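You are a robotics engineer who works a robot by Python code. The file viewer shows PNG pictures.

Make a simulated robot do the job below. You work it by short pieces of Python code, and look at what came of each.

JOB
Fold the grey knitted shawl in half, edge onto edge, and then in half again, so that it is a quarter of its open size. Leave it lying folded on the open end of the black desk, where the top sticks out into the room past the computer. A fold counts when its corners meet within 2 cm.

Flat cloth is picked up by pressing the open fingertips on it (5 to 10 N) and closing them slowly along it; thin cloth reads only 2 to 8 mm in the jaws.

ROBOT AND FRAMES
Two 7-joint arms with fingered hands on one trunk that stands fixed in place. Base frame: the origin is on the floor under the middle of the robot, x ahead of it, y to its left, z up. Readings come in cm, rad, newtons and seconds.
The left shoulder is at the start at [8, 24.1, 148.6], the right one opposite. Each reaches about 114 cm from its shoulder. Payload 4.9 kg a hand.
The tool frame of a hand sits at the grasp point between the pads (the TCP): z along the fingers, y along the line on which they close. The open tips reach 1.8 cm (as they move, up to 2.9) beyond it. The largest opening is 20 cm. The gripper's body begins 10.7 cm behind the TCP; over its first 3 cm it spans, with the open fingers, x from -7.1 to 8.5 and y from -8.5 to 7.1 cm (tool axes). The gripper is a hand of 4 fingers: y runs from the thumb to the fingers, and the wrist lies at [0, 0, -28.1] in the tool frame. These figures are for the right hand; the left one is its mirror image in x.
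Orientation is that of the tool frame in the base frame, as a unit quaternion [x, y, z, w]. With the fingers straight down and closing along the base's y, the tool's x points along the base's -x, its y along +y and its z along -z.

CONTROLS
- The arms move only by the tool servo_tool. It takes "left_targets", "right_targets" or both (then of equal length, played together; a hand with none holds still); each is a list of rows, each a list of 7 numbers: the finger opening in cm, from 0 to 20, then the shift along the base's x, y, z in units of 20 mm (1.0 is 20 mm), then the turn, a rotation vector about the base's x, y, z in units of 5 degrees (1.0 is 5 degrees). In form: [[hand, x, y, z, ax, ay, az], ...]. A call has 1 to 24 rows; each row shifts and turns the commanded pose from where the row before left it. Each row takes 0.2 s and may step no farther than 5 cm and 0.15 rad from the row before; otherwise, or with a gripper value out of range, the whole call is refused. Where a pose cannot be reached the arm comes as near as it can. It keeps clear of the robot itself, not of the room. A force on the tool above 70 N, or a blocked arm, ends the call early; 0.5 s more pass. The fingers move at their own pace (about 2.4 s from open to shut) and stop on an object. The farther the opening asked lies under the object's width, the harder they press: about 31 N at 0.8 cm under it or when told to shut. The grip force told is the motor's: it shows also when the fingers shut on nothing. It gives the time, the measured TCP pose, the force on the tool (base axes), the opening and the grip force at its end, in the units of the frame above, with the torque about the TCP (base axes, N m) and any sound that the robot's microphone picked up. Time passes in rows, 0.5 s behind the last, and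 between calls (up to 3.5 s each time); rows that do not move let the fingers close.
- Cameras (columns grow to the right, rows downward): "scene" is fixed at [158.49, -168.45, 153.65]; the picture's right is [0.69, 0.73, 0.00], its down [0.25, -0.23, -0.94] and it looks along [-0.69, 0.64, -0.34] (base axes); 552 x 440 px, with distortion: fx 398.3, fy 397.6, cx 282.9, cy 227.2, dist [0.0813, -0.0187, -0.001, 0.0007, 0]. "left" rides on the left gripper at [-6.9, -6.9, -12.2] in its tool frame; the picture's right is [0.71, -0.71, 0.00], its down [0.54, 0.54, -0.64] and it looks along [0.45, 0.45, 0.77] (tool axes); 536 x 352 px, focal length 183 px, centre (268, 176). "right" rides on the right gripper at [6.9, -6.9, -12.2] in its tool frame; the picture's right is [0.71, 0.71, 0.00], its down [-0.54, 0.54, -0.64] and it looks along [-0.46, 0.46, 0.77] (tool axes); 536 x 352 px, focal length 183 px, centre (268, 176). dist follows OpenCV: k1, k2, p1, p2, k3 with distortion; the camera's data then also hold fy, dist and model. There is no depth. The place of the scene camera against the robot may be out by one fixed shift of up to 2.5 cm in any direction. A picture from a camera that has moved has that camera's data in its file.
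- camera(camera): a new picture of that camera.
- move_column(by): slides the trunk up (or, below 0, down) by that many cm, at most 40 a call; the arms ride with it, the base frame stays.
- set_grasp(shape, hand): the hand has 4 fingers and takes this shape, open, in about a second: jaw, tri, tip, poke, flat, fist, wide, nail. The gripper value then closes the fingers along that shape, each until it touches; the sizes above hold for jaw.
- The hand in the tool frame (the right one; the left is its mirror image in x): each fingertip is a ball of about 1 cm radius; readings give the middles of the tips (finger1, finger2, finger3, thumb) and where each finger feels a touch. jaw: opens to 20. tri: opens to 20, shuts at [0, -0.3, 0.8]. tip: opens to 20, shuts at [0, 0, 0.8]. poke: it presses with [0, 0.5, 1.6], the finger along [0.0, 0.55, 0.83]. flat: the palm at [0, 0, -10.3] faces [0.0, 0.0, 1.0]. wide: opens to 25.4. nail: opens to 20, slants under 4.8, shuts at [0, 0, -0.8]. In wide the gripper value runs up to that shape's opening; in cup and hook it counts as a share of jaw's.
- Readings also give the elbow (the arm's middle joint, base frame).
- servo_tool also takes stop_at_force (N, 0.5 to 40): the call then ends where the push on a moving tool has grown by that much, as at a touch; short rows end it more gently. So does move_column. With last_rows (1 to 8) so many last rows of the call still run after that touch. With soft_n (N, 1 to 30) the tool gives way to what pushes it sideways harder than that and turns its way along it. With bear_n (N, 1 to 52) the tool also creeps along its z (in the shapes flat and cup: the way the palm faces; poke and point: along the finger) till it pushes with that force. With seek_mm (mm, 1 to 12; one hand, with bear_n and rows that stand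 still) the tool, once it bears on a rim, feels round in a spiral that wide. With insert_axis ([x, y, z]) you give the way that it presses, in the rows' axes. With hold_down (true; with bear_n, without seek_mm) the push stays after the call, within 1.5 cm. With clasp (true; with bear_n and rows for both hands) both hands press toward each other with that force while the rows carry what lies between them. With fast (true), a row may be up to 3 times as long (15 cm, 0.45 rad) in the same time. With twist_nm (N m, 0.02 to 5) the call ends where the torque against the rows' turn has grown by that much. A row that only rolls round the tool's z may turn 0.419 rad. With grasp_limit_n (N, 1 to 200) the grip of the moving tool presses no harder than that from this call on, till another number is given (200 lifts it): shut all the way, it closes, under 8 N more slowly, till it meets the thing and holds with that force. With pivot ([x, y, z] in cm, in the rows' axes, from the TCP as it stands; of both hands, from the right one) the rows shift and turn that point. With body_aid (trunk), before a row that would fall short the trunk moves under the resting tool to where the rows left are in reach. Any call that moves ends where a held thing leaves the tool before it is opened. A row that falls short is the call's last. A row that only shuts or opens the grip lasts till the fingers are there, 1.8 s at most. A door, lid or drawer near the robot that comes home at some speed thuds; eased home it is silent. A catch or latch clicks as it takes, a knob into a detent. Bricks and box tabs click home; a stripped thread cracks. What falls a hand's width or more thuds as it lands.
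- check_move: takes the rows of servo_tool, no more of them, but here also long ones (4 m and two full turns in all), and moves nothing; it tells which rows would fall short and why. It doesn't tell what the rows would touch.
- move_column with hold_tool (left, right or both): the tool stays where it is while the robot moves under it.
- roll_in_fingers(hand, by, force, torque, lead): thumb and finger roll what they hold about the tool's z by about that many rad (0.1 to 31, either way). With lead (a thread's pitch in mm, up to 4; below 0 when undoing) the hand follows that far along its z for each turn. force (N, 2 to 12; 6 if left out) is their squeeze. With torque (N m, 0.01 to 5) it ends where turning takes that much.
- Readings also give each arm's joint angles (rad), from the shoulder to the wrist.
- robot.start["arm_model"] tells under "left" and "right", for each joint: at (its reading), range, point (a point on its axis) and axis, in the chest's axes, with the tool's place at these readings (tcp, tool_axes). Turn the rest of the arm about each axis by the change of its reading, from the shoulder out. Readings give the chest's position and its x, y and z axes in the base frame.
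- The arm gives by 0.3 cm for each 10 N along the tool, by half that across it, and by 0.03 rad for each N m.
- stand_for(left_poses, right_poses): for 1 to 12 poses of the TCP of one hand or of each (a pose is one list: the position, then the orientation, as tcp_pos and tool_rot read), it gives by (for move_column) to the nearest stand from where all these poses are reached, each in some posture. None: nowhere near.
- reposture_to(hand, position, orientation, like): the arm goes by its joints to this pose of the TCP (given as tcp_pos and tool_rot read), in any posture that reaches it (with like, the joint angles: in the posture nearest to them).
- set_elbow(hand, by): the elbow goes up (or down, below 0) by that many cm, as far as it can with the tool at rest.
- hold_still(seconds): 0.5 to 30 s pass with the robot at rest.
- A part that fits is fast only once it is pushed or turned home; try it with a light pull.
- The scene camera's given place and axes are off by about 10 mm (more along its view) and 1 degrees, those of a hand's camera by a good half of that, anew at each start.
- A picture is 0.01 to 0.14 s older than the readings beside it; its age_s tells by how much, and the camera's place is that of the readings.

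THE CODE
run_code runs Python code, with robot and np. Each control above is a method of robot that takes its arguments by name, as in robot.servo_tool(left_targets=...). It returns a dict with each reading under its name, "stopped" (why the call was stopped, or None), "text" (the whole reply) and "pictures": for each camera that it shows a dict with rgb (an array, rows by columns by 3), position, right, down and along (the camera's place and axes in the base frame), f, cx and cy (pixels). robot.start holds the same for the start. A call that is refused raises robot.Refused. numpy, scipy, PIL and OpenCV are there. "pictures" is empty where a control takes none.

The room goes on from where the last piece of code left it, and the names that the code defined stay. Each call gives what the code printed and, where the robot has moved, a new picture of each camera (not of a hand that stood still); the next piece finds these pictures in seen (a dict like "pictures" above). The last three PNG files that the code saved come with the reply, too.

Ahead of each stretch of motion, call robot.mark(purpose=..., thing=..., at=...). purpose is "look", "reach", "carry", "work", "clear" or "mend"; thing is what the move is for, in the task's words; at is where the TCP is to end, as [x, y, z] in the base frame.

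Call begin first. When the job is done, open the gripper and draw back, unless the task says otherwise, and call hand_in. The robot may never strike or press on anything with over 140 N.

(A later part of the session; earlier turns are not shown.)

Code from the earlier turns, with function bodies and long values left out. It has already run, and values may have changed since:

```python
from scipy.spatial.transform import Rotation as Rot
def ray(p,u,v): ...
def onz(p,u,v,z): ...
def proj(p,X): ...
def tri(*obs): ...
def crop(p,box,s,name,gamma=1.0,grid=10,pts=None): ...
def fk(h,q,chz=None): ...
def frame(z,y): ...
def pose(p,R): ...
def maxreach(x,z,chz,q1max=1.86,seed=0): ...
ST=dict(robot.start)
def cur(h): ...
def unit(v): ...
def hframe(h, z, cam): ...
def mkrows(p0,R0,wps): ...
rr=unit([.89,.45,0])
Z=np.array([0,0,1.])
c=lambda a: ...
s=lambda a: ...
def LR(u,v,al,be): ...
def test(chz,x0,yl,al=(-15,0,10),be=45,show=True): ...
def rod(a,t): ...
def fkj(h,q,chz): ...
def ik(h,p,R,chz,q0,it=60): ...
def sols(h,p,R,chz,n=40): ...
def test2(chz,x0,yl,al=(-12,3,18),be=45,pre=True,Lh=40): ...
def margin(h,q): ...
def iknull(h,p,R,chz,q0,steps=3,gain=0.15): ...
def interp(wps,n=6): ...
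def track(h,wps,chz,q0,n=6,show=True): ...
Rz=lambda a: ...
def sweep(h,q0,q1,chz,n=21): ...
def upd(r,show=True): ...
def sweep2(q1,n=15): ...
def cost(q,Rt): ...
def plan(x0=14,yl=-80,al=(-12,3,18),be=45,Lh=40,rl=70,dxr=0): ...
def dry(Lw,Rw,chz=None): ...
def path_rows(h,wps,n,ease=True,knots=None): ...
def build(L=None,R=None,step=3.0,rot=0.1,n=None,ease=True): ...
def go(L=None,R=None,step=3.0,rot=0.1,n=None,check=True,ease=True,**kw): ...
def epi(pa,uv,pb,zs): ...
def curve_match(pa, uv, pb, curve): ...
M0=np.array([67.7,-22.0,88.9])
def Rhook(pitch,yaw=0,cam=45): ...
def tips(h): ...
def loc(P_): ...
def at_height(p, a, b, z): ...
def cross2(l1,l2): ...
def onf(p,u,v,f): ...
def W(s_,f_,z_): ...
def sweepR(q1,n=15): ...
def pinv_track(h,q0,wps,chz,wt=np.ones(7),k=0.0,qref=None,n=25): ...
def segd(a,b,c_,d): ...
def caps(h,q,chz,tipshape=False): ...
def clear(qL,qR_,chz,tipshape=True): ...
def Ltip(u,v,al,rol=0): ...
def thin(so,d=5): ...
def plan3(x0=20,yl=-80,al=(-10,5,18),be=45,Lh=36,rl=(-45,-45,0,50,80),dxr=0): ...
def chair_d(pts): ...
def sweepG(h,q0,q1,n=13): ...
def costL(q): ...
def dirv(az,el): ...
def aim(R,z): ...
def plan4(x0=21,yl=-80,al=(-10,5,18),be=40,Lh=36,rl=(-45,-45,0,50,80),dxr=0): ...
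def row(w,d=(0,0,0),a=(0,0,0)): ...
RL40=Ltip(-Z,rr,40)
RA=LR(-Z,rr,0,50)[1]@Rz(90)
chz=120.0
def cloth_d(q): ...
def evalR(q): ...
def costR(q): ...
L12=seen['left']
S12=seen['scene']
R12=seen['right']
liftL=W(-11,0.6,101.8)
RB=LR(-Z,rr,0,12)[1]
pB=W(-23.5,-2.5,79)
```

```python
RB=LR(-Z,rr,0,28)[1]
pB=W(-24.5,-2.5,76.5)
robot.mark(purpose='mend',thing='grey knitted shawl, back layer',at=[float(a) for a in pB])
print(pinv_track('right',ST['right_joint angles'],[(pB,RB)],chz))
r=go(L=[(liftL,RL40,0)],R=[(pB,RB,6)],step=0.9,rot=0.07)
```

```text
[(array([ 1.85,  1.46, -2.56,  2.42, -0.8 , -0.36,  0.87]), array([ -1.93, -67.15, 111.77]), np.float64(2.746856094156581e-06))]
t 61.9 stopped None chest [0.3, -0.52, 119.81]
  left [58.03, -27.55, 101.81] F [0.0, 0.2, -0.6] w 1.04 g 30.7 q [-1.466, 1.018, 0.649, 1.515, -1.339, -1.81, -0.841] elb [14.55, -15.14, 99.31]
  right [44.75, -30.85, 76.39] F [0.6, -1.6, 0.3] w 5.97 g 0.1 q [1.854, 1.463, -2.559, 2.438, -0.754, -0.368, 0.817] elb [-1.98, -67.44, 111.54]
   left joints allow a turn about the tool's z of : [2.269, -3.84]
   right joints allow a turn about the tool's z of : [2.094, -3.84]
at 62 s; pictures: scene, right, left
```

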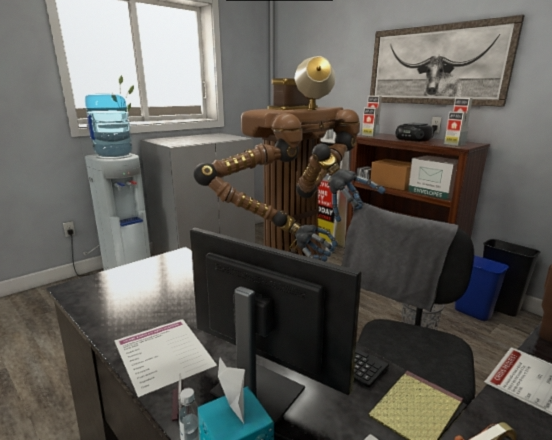

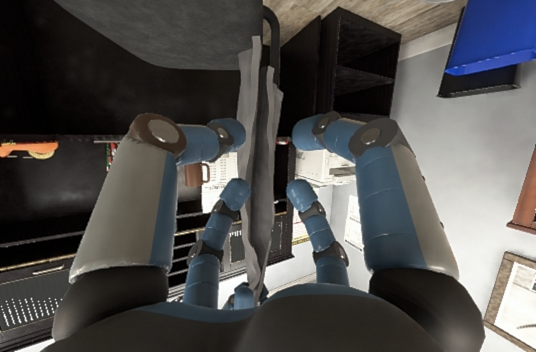

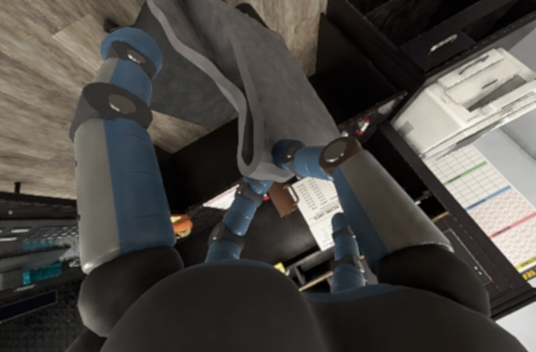

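```python
L13=seen['left'];S13=seen['scene'];R13=seen['right']
crop(R13,(210,20,320,180),8,'a.png',0.7)
crop(R13,(210,160,320,320),8,'b.png',0.7)
crop(S13,(290,170,470,330),6,'c.png',0.7)
print(loc(R13['position']))
def ons(p,u,v,s_):
    o,d=ray(p,u,v); return o+d*(s_-(o-M0)@rr)/(d@rr)
for uv in [(352,226),(347,245),(343,263)]: print(loc(onf(S13,uv[0]+1,uv[1]+1.8,0)))
```

```text
[-39.93  -2.46  73.68]
[-13.38   0.    91.78]
[-15.13  -0.    82.15]
[-16.52  -0.    72.71]
at 62 s; pictures: a.png, b.png, c.png
```

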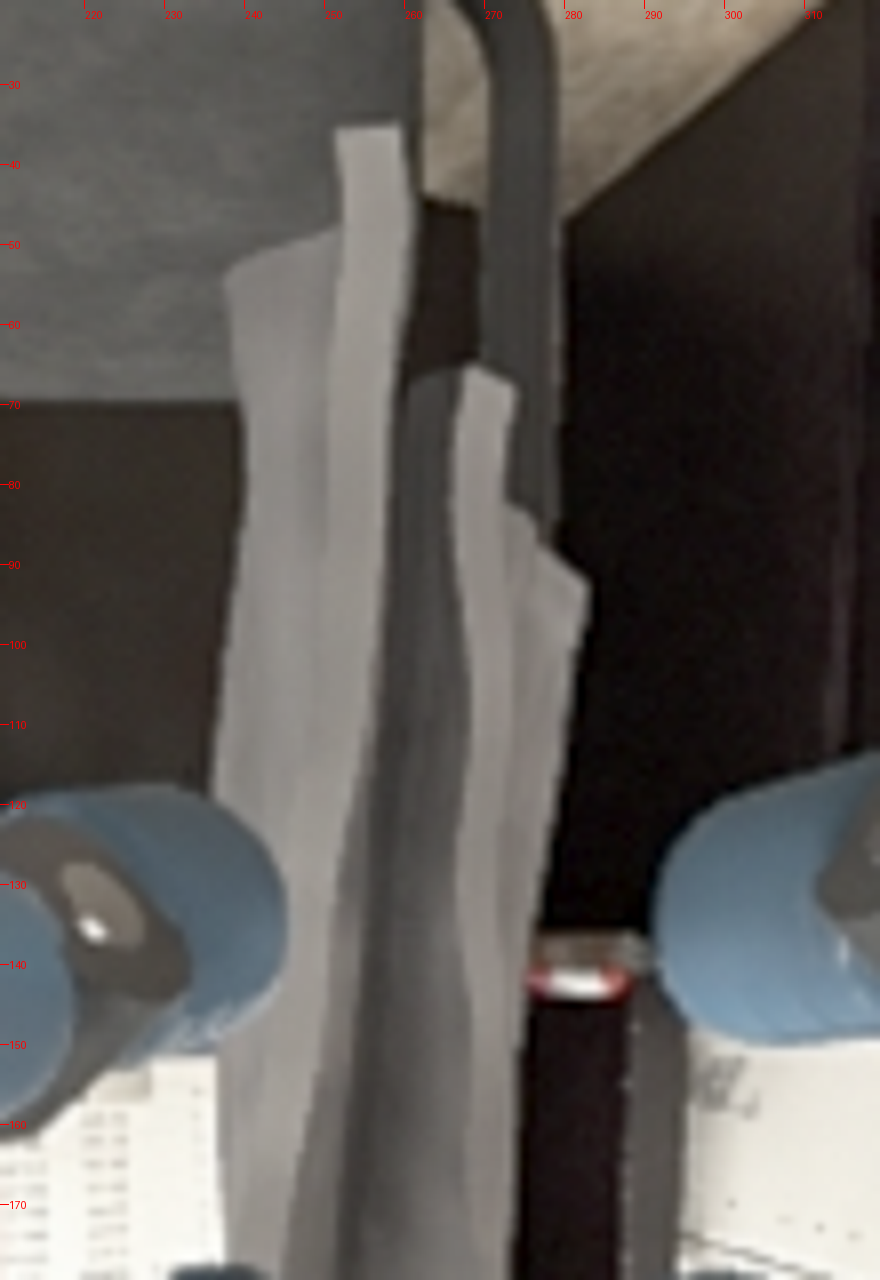

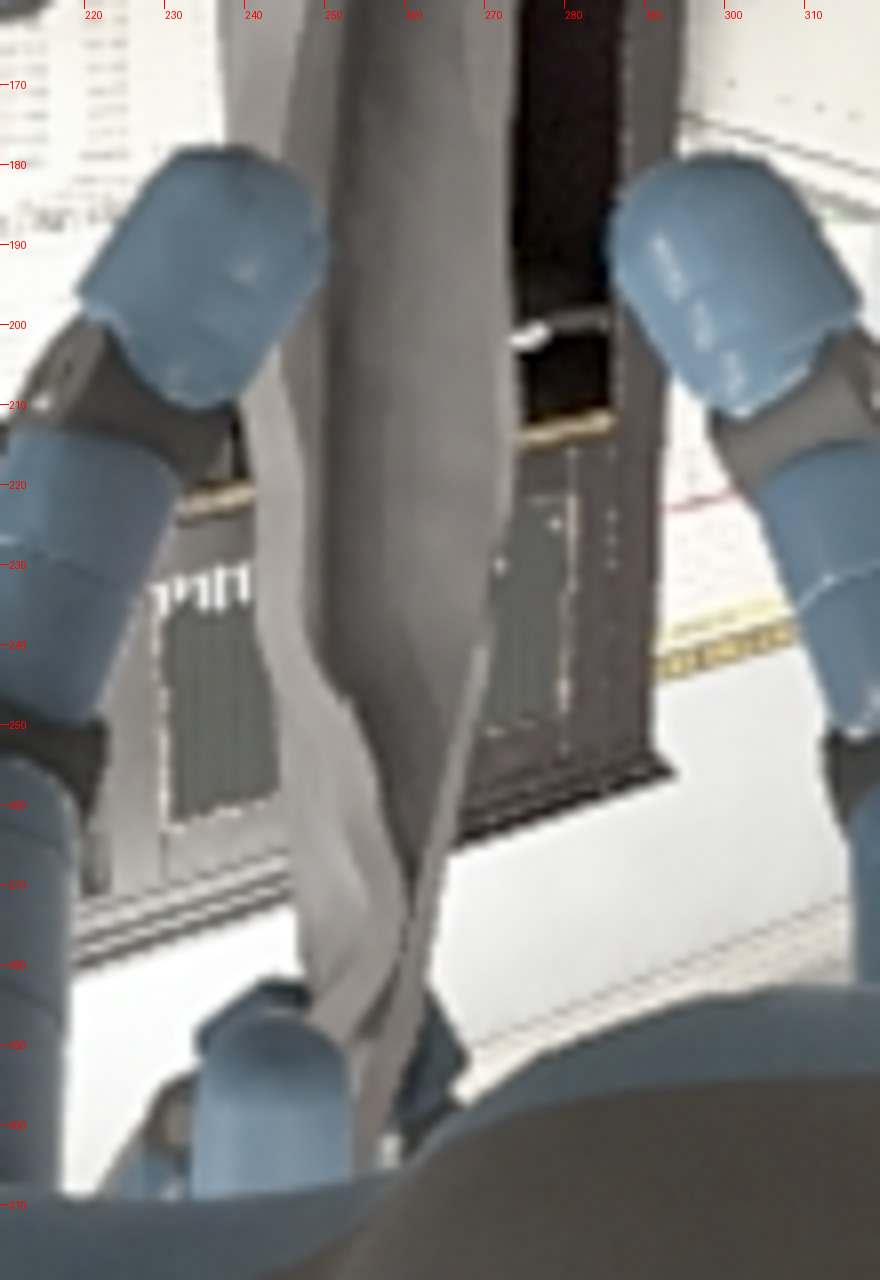

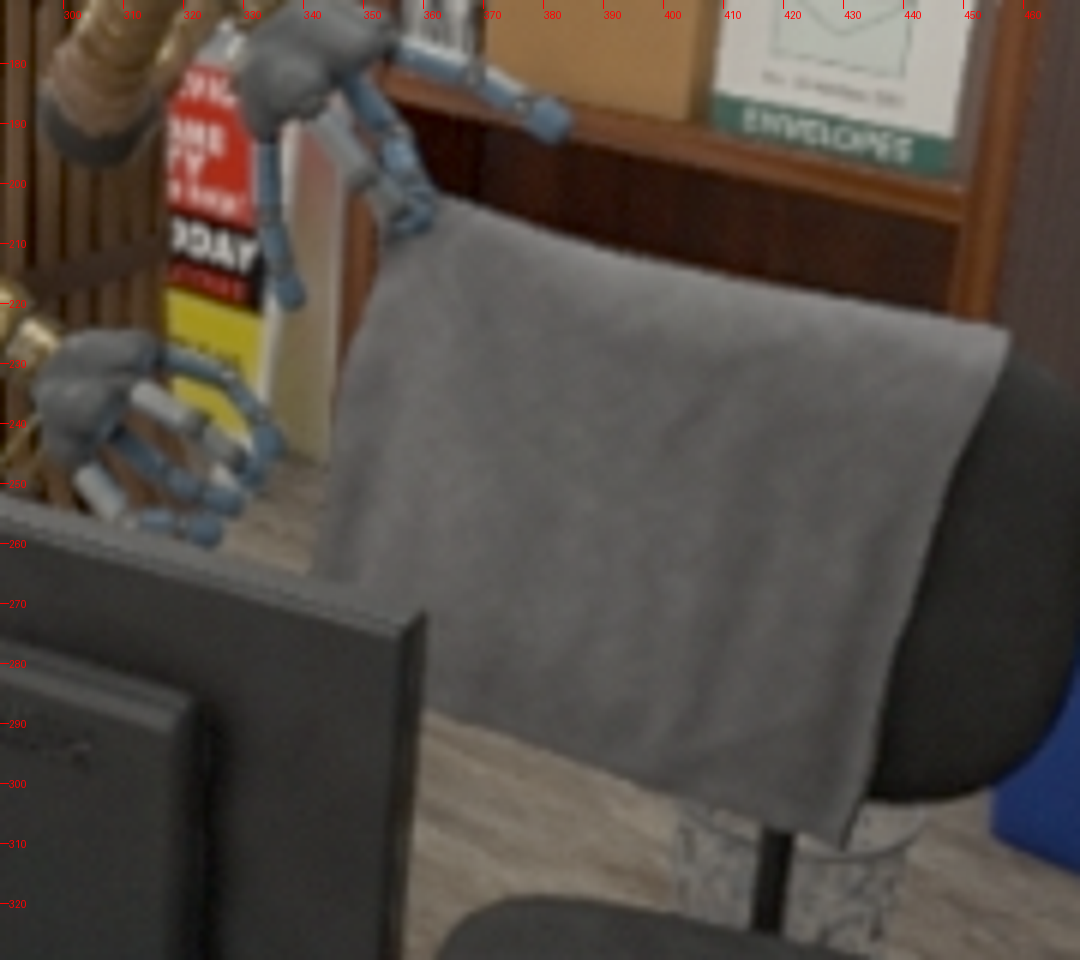

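```python
gB=W(-14,-3.45,77.5)
robot.mark(purpose='mend',thing='grey knitted shawl, back layer',at=[float(a) for a in gB])
r=go(R=[(W(-20,-3.45,77.3),RB,4.6),(gB,RB,4.6)],step=1.0)
R14=robot.camera(camera='right')['pictures']['right']
crop(R14,(190,0,340,260),5,'a.png',0.7)
```

```text
t 64.9 stopped None chest [0.32, -0.4, 120.29]
  left [58.0, -27.52, 101.77] F [1.5, 1.2, -0.9] w 1.04 g 30.5 q [-1.47, 1.011, 0.651, 1.518, -1.333, -1.808, -0.836] elb [14.54, -15.16, 99.16]
  right [53.72, -25.22, 77.54] F [0.0, 0.7, -0.2] w 4.62 g 0.1 q [1.524, 1.415, -2.438, 2.395, -0.518, -0.593, 0.792] elb [12.97, -67.54, 110.3]
   right joints allow a turn about the tool's z of : [3.142, -4.189]
at 65 s; pictures: scene, right, a.png
```

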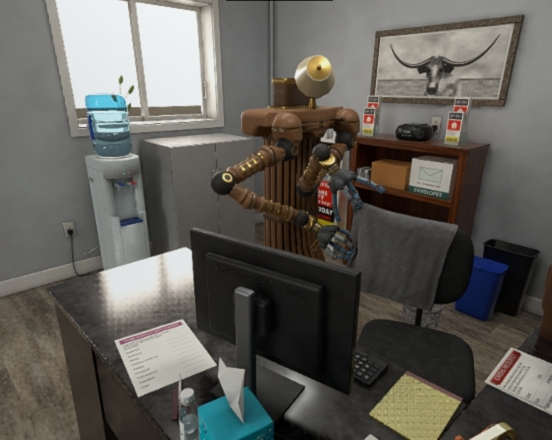

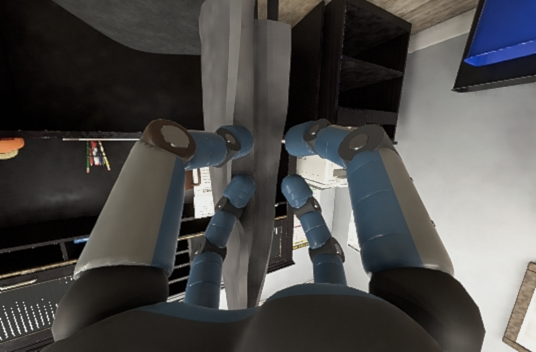

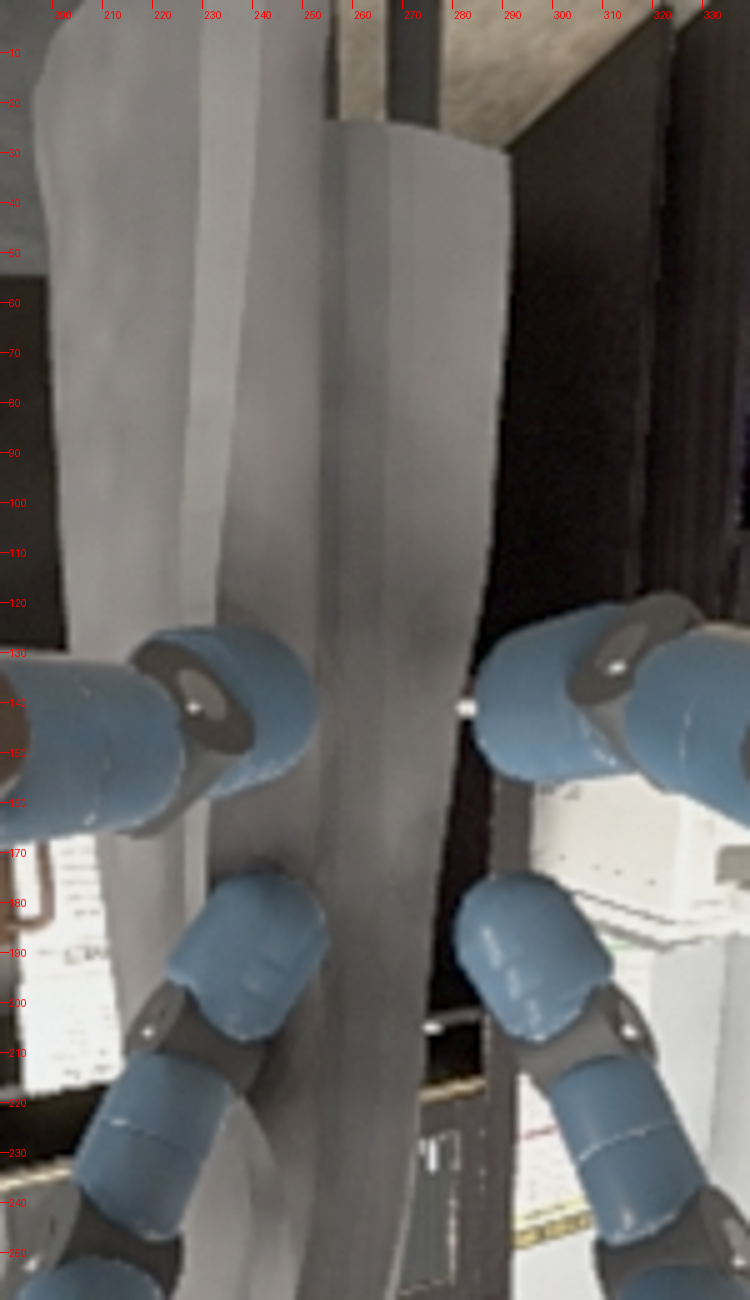

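```python
X_,e=tri((R13,270,66),(R14,262.5,24)); print('A2',loc(X_),e)
X_,e=tri((R13,283,93),(R14,291,30)); print('?',loc(X_),e)
print([loc(t) for t in tips('right')],proj(R14,tips('right')))
L14=robot.camera(camera='left')['pictures']['left']
crop(L14,(60,0,300,200),5,'b.png',0.7,pts=proj(L14,tips('right')))
crop(R14,(215,0,310,140),9,'a.png',1.0)
crop(seen['scene'],(300,190,400,290),8,'c.png',0.7)
```

```text
A2 [-2.51 -2.73 60.59] [0.05805766065953889, 0.05805766065952646]
? [-17.17  -4.5   68.61] [0.3848398088409983, 0.3848398088409796]
[array([-14.3 ,  -5.8 ,  75.09]), array([-12.09,  -5.68,  79.23]), array([-12.14,  -1.12,  79.3 ]), array([-14.19,  -1.2 ,  75.15])] [[295.81 141.01]
 [289.92 183.78]
 [243.28 184.51]
 [239.48 141.73]]
at 67 s; pictures: b.png, a.png, c.png
```

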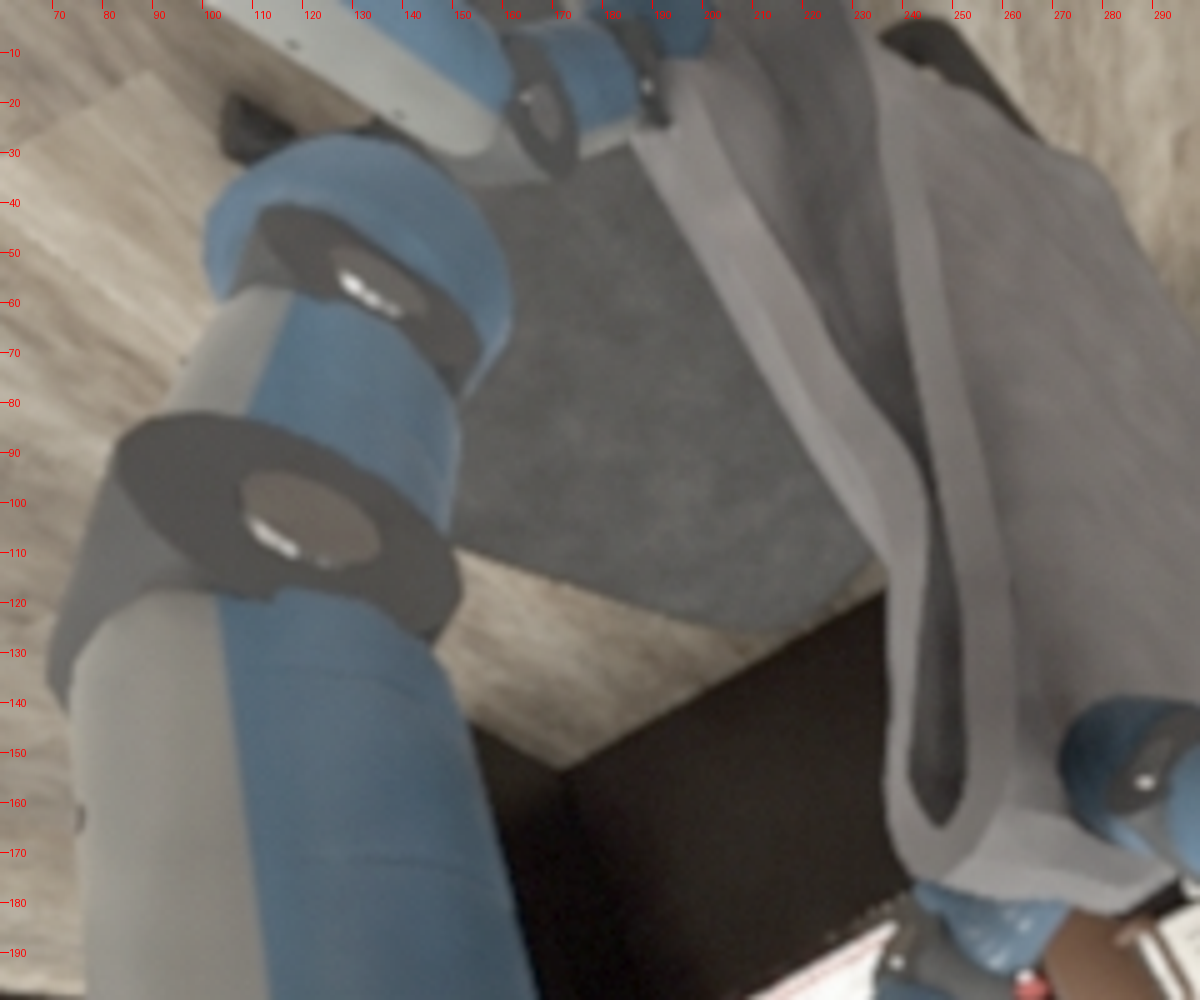

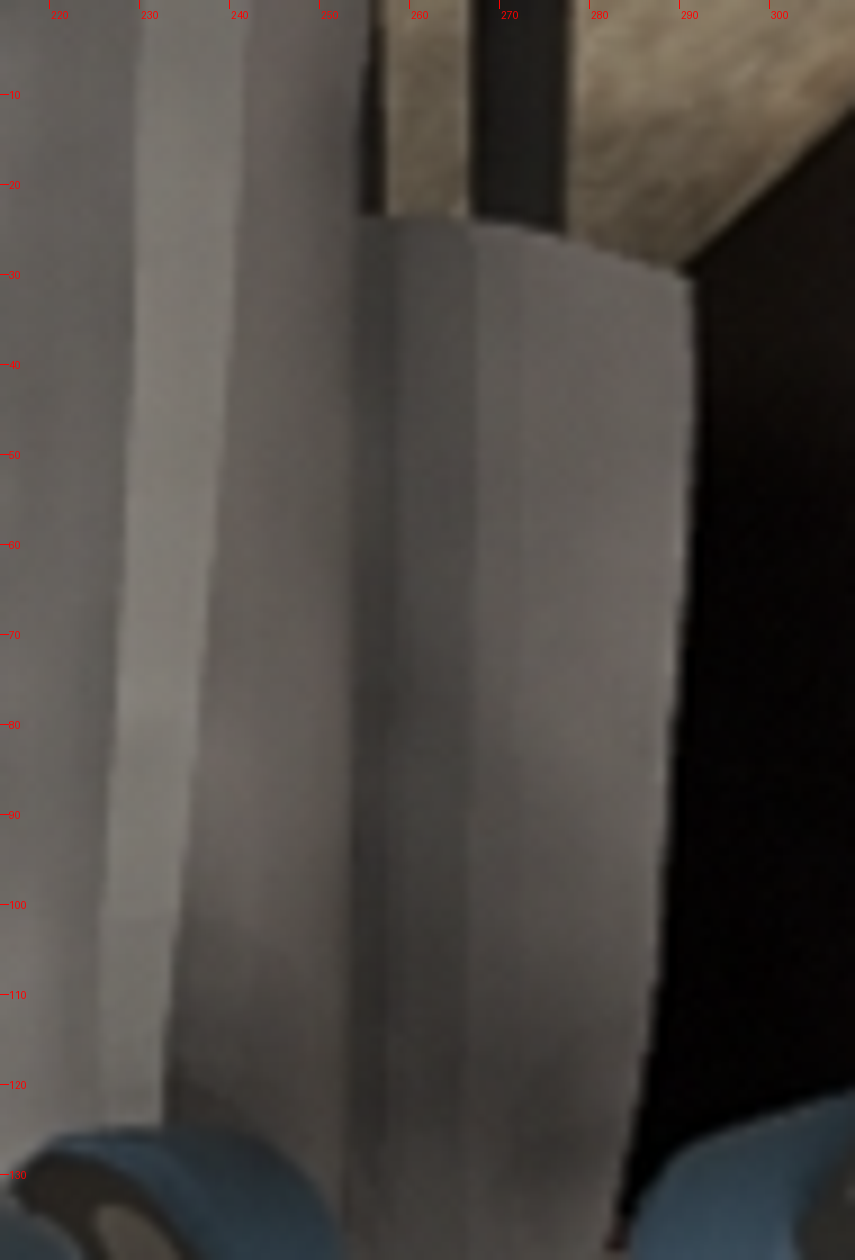

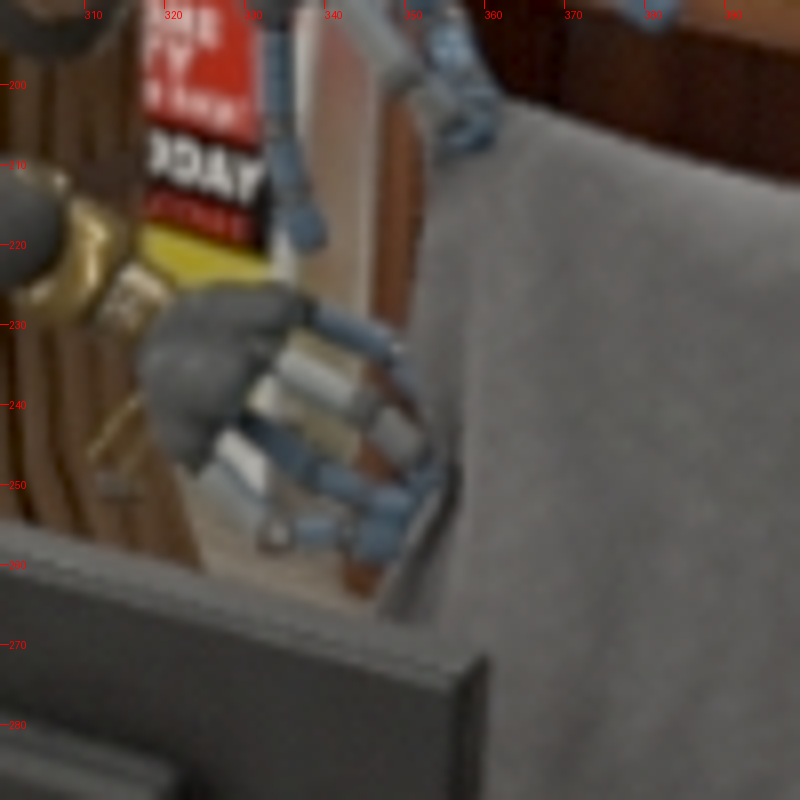

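```python
crop(R14,(200,130,320,310),7,'a.png',0.8)
backR=[(262.5,24),(262,130),(262,200),(258,250),(254,300)]
frontR=[(235,10),(229,120),(229,175),(238,230),(246,270),(250,300)]
for uv in [(231,5),(236,30),(242,60),(248,90),(253,115)]:
    X_,e,q=curve_match(L14,uv,R14,backR); print('back',uv,loc(X_),'%.2f'%e,q)
for uv in [(197,18),(205,40),(218,62),(232,85)]:
    X_,e,q=curve_match(L14,uv,R14,frontR); print('front',uv,loc(X_),'%.2f'%e,q)
print('before')
for uv in [(212,5),(226,30),(240,60)]:
    X_,e,q=curve_match(L13,uv,R13,[(270,66),(270,140),(271,200),(268,245),(262,275)]); print('back',uv,loc(X_),'%.2f'%e,q)
crop(L13,(60,0,300,200),5,'b.png',0.7)
```

```text
back (231, 5) [ 8.14 -2.45 54.94] 0.03 [262.5  24. ]
back (236, 30) [-5.41 -2.73 80.53] 0.02 [262.   180.91]
back (242, 60) [-9.03 -2.23 89.15] 0.01 [257.64 254.55]
back (248, 90) [-10.76  -1.74  94.17] 0.10 [254. 300.]
back (253, 115) [-9.58 -1.05 95.67] 0.71 [254. 300.]
front (197, 18) [-5.61  1.25 71.48] 0.00 [229.55 110.  ]
front (205, 40) [-7.14  1.29 78.74] 0.01 [229. 170.]
front (218, 62) [-13.09  -1.54  91.76] 0.09 [250. 300.]
front (232, 85) [-11.71  -1.19  93.27] 0.28 [250. 300.]
before
back (212, 5) [-9.56 -2.83 80.38] 0.02 [270.64 178.18]
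back (226, 30) [-10.37  -2.81  86.21] 0.00 [270.18 212.27]
back (240, 60) [-11.01  -2.52  91.25] 0.02 [268.27 240.91]
at 67 s; pictures: a.png, b.png
```

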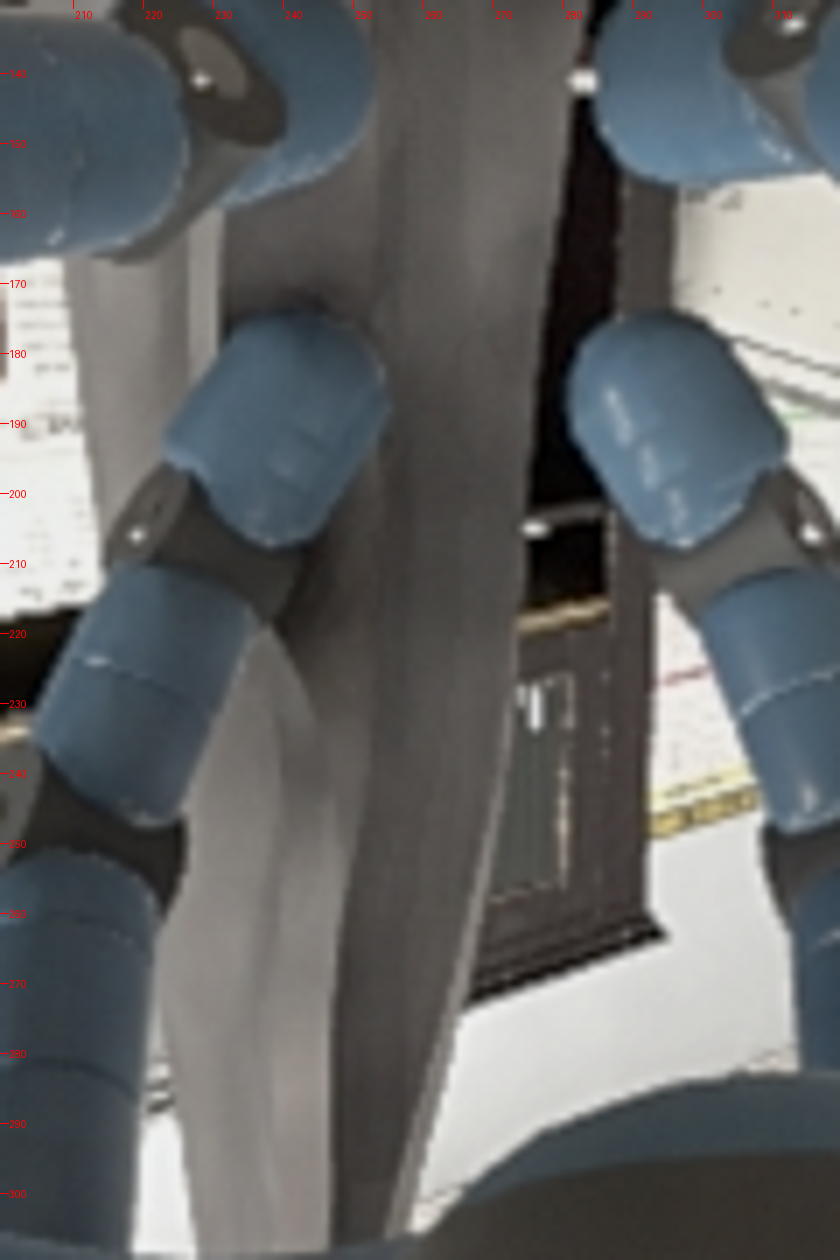

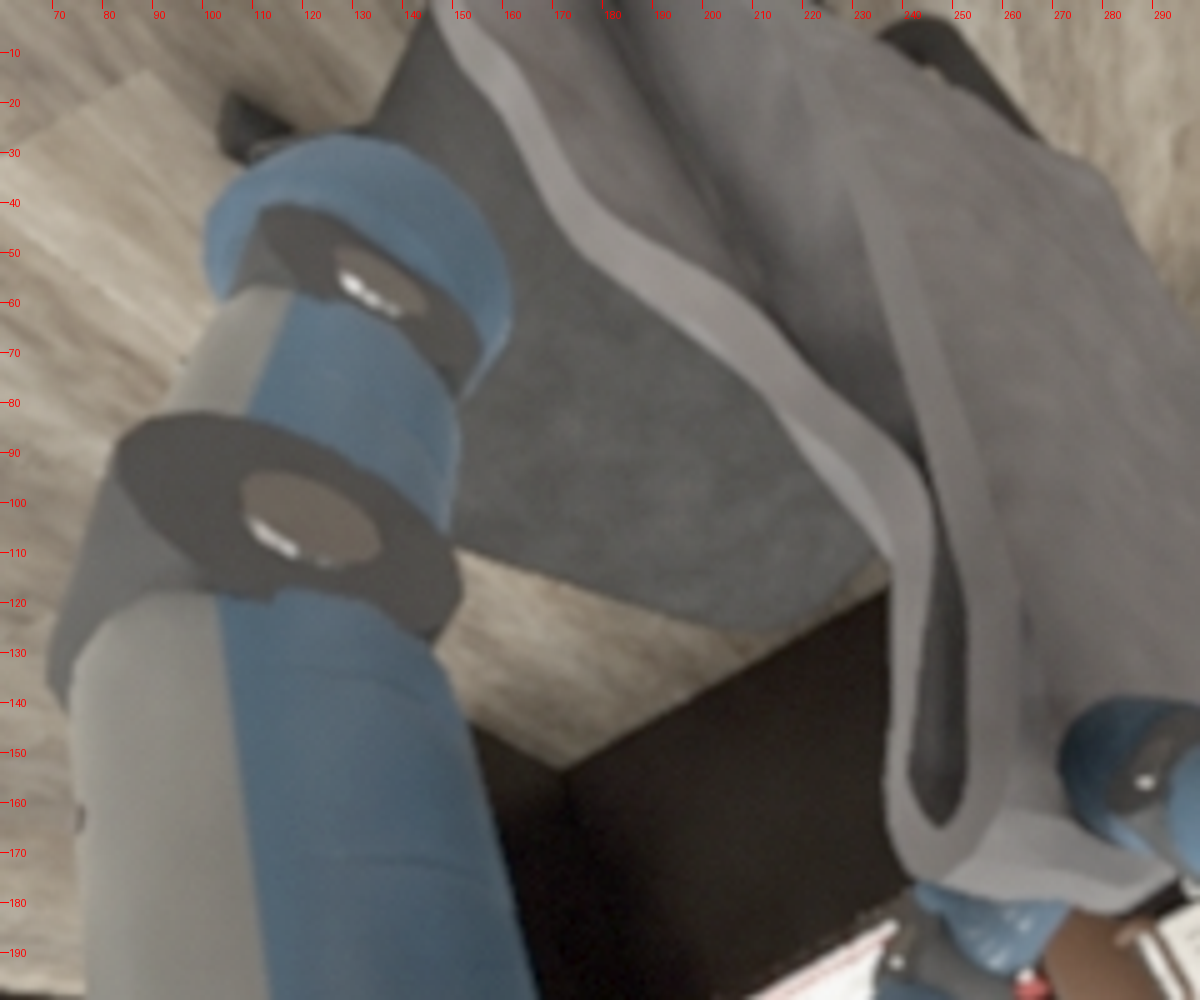

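```python
backR=[(291,30),(288,90),(283,130),(277,175),(272,230),(265,265),(256,300)]
for uv in [(231,5),(236,30),(242,60),(248,90)]:
    X_,e,q=curve_match(L14,uv,R14,backR); print('back',uv,loc(X_),'%.2f'%e,q)
S14=seen['scene']
eS=[(352+1,212+1.8),(351+1,225+1.8),(350+1,234+1.8)]
eS2=[(355+1,248+1.8),(351+1,257+1.8),(347+1,266+1.8)]
for uv in [(229,120),(233,60),(229,175)]:
    X_,e,q=curve_match(R14,uv,S14,eS2); print('front',uv,loc(X_),'%.2f'%e,q)
for uv in [(277,175),(272,230),(265,265)]:
    X_,e,q=curve_match(R14,uv,S14,eS+[(349+1,250+1.8)]); print('back/S',uv,loc(X_),'%.2f'%e,q)
print(proj(S14,tips('right'))-[1,1.8])
```

```text
back (231, 5) [-8.08 -4.44 81.03] 0.01 [275.64 190.  ]
back (236, 30) [-10.16  -3.66  87.21] 0.03 [268.82 245.91]
back (242, 60) [-10.88  -2.72  91.32] 0.01 [260.91 280.91]
back (248, 90) [-10.78  -1.87  94.2 ] 0.22 [256. 300.]
front (229, 120) [-13.89  -0.38  73.47] 0.06 [349.82 263.71]
front (233, 60) [-15.1   -1.41  70.1 ] 0.67 [348.  267.8]
front (229, 175) [-12.33   0.2   78.28] 0.04 [353.45 255.53]
back/S (277, 175) [-14.78  -4.3   77.87] 0.06 [350.  251.8]
back/S (272, 230) [-14.74  -3.88  82.66] 0.06 [350.55 243.07]
back/S (265, 265) [-14.56  -3.28  86.45] 0.09 [351.  235.8]
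[[350.3  254.39]
 [355.38 247.2 ]
 [353.54 250.62]
 [348.7  258.02]]
at 67 s; pictures: none, as the robot has not moved
```

```python
print(proj(L14,tips('right')))
gB=W(-11.5,-5.1,77.0)
robot.mark(purpose='mend',thing='grey knitted shawl, back layer',at=[float(a) for a in gB])
r=go(R=[(W(-13.8,-5.0,77.3),RB,6.2),(gB,RB,6.2)],step=0.7)
R15=robot.camera(camera='right')['pictures']['right'];L15=robot.camera(camera='left')['pictures']['left']
crop(R15,(170,0,350,300),4,'a.png',0.8)
crop(L15,(100,0,300,160),5,'b.png',0.7,pts=proj(L15,tips('right')))
crop(seen['scene'],(300,190,400,290),8,'c.png',0.7)
```

```text
[[170.36 -91.71]
 [203.43 -47.36]
 [181.53  -3.12]
 [152.42 -39.67]]
t 68.3 stopped None chest [0.32, -0.4, 120.28]
  left [57.98, -27.53, 101.78] F [0.0, 0.1, -1.3] w 1.04 g 30.8 q [-1.47, 1.011, 0.651, 1.518, -1.335, -1.808, -0.836] elb [14.54, -15.16, 99.16]
  right [55.02, -22.73, 77.03] F [0.0, -0.6, 0.3] w 6.28 g 0.0 q [1.459, 1.372, -2.428, 2.377, -0.501, -0.649, 0.784] elb [15.56, -66.93, 108.71]
   right joints allow a turn about the tool's z of : [3.142, -4.189]
at 69 s; pictures: scene, right, a.png, b.png, c.png
```

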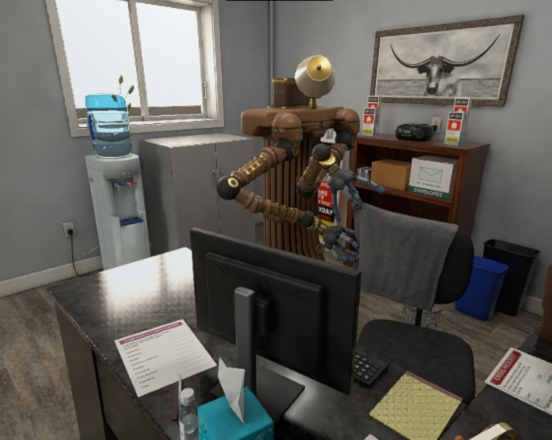

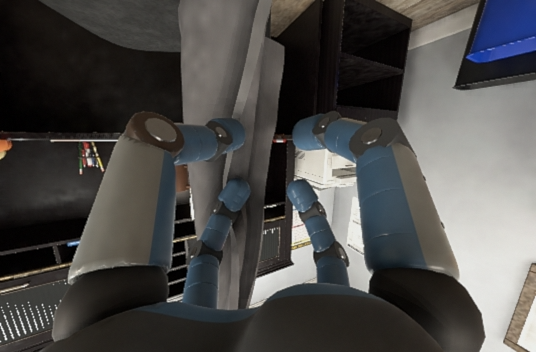

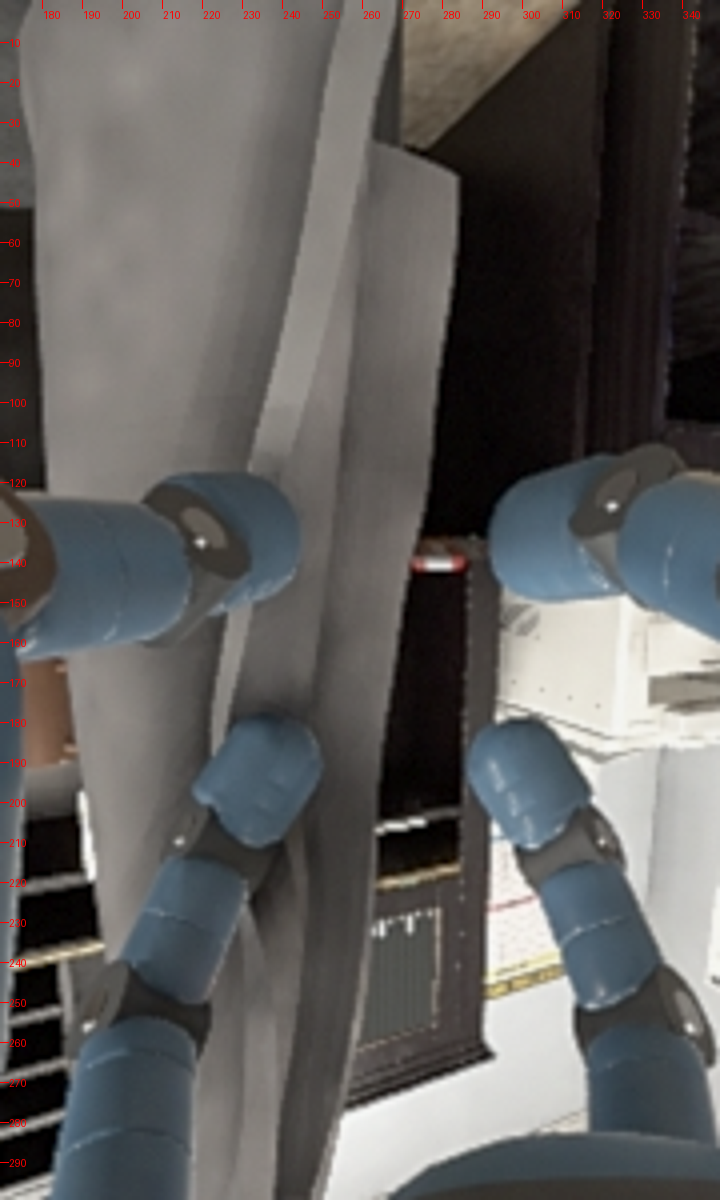

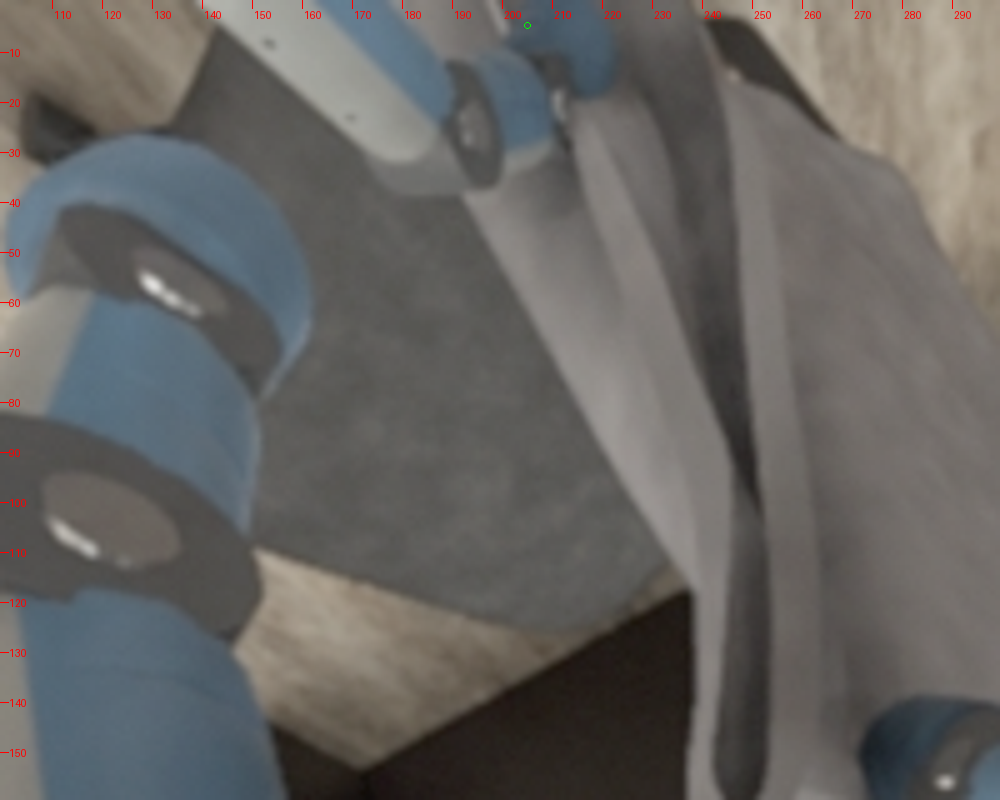

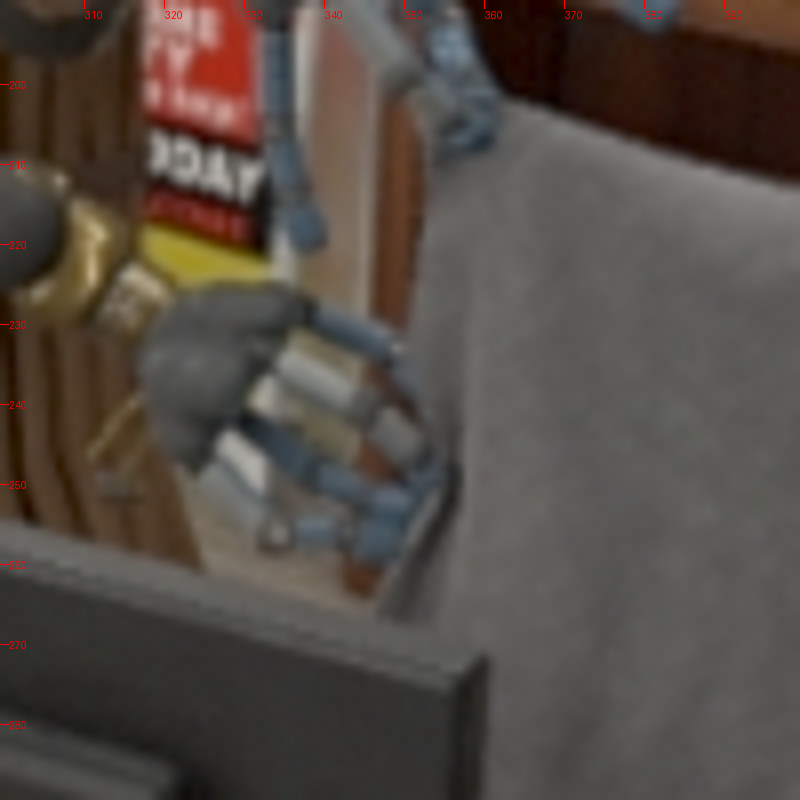

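```python
def yawR(R,a): return Rot.from_euler('z',a,degrees=True).as_matrix()@R
RB2=yawR(LR(-Z,rr,0,25)[1],-32)
pB=W(-21,-5.5,81)
T=pinv_track('right',ST['right_joint angles'],[(W(-19,-5,78),RB),(pB,RB2),(W(-12,-5,81),RB2)],chz)
for t in T: print(t,clear(np.array(ST['left_joint angles']),t[0],chz))
robot.mark(purpose='mend',thing='grey knitted shawl, back layer',at=[float(a) for a in pB])
r=go(R=[(W(-18,-5,78),yawR(RB,-10),5),(pB,RB2,4.6)],step=1.2,rot=0.08)
```

```text
(array([ 1.66,  1.44, -2.52,  2.46, -0.62, -0.55,  0.79]), array([  6.68, -68.07, 110.83]), np.float64(1.1397494957558963e-07)) (np.float64(3.2820431005244366), 'sp2', 'palm')
(array([ 1.87,  1.03, -2.57,  2.56, -0.55, -1.08,  0.51]), array([ -0.53, -59.76,  94.04]), np.float64(3.86377636293711)) (np.float64(3.5214846934086044), 'sp2', 'palm')
(array([ 1.72,  0.81, -2.44,  2.51, -0.51, -1.27,  0.36]), array([  6.04, -54.43,  86.92]), np.float64(2.0000143033711435e-08)) (np.float64(3.8910293159064153), 'sp2', 'palm')
NOT MOVED: right hand would fall short: row 8, 9, 10, 11 (row 8: joint 1, 3, 4 at its end (1 is at the shoulder); short by 0.9 cm and 0.087 rad; the last pose is in reach with the trunk moved by 5.0 cm; with body_aid the robot looks for a place from which the rows are in reach)
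right fingertips at the last pose, as now bent (base frame): [[46.3, -23.6, 78.0], [48.7, -23.7, 83.2], [48.2, -29.4, 83.2], [45.8, -29.3, 78.0]]
at 69 s; pictures: scene
```

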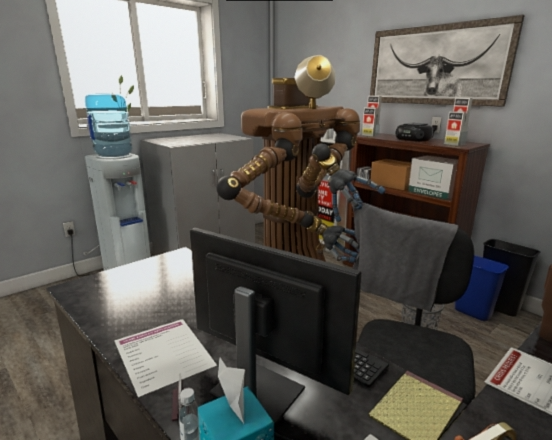

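```python
for z_,yw,be in [(77,30,35),(77,26,30),(75,30,35),(75,30,42),(73,32,35),(77,30,45)]:
    R_=yawR(LR(-Z,rr,0,be)[1],-yw)
    T=pinv_track('right',ST['right_joint angles'],[(W(-17,-5,77),yawR(RB,-10)),(W(-20,-5.5,z_),R_),(W(-12,-5,z_),R_)],chz)
    print(z_,yw,be,[(t[0],round(t[2],1)) for t in T[1:]],clear(np.array(ST['left_joint angles']),T[1][0],chz))
```

```text
77 30 35 [(array([ 1.58,  1.14, -2.57,  2.56, -0.46, -1.33,  0.7 ]), np.float64(0.9)), (array([ 1.4 ,  1.05, -2.33,  2.48, -0.26, -1.39,  0.63]), np.float64(0.0))] (np.float64(4.4315438572431916), 'fore', 'wr')
77 26 30 [(array([ 1.86,  1.05, -2.57,  2.56, -0.41, -1.06,  0.41]), np.float64(1.0)), (array([ 1.62,  0.95, -2.41,  2.46, -0.38, -1.18,  0.46]), np.float64(0.0))] (np.float64(5.274057040869502), 'sp2', 'palm')
75 30 35 [(array([ 1.6 ,  1.12, -2.57,  2.55, -0.43, -1.31,  0.67]), np.float64(0.2)), (array([ 1.46,  1.  , -2.36,  2.44, -0.3 , -1.34,  0.58]), np.float64(0.0))] (np.float64(4.923692495586167), 'fore', 'wr')
75 30 42 [(array([ 1.5 ,  1.17, -2.48,  2.56, -0.24, -1.36,  0.7 ]), np.float64(0.5)), (array([ 1.33,  1.09, -2.27,  2.45, -0.08, -1.41,  0.64]), np.float64(0.0))] (np.float64(4.21311564774242), 'fore', 'wr')
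73 32 35 [(array([ 1.86,  0.94, -2.57,  2.52, -0.36, -1.2 ,  0.38]), np.float64(1.2)), (array([ 1.62,  0.84, -2.41,  2.4 , -0.35, -1.29,  0.43]), np.float64(0.0))] (np.float64(6.078363957654894), 'fore', 'wr')
77 30 45 [(array([ 1.35,  1.28, -2.42,  2.57, -0.12, -1.4 ,  0.83]), np.float64(2.2)), (array([ 1.19,  1.27, -2.23,  2.49,  0.08, -1.44,  0.82]), np.float64(0.0))] (np.float64(3.8782690391552066), 'fore', 'wr')
at 69 s; pictures: none, as the robot has not moved
```

```python
gB=W(-11.5,-3.4,77.0)
robot.mark(purpose='mend',thing='grey knitted shawl, back layer',at=[float(a) for a in gB])
r=go(R=[(gB,RB,13)],n=6)
R16=robot.camera(camera='right')['pictures']['right'];L16=robot.camera(camera='left')['pictures']['left'];S16=robot.camera(camera='scene')['pictures']['scene']
crop(R16,(140,0,380,300),4,'a.png',0.8)
crop(L16,(100,0,300,160),5,'b.png',0.7,pts=proj(L16,tips('right')))
crop(S16,(300,190,400,290),8,'c.png',0.7)
```

```text
t 71.5 stopped None chest [0.31, -0.41, 120.28]
  left [57.91, -27.48, 101.77] F [0.2, 0.0, -1.6] w 1.04 g 31.5 q [-1.47, 1.011, 0.651, 1.518, -1.335, -1.808, -0.836] elb [14.54, -15.16, 99.16]
  right [55.97, -24.13, 76.87] F [-0.4, -0.1, -0.9] w 12.59 g 0.2 q [1.463, 1.391, -2.412, 2.354, -0.492, -0.616, 0.791] elb [15.35, -67.03, 109.13]
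   right joints allow a turn about the tool's z of : [3.316, -4.189]
at 72 s; pictures: scene, right, a.png, b.png, c.png
```

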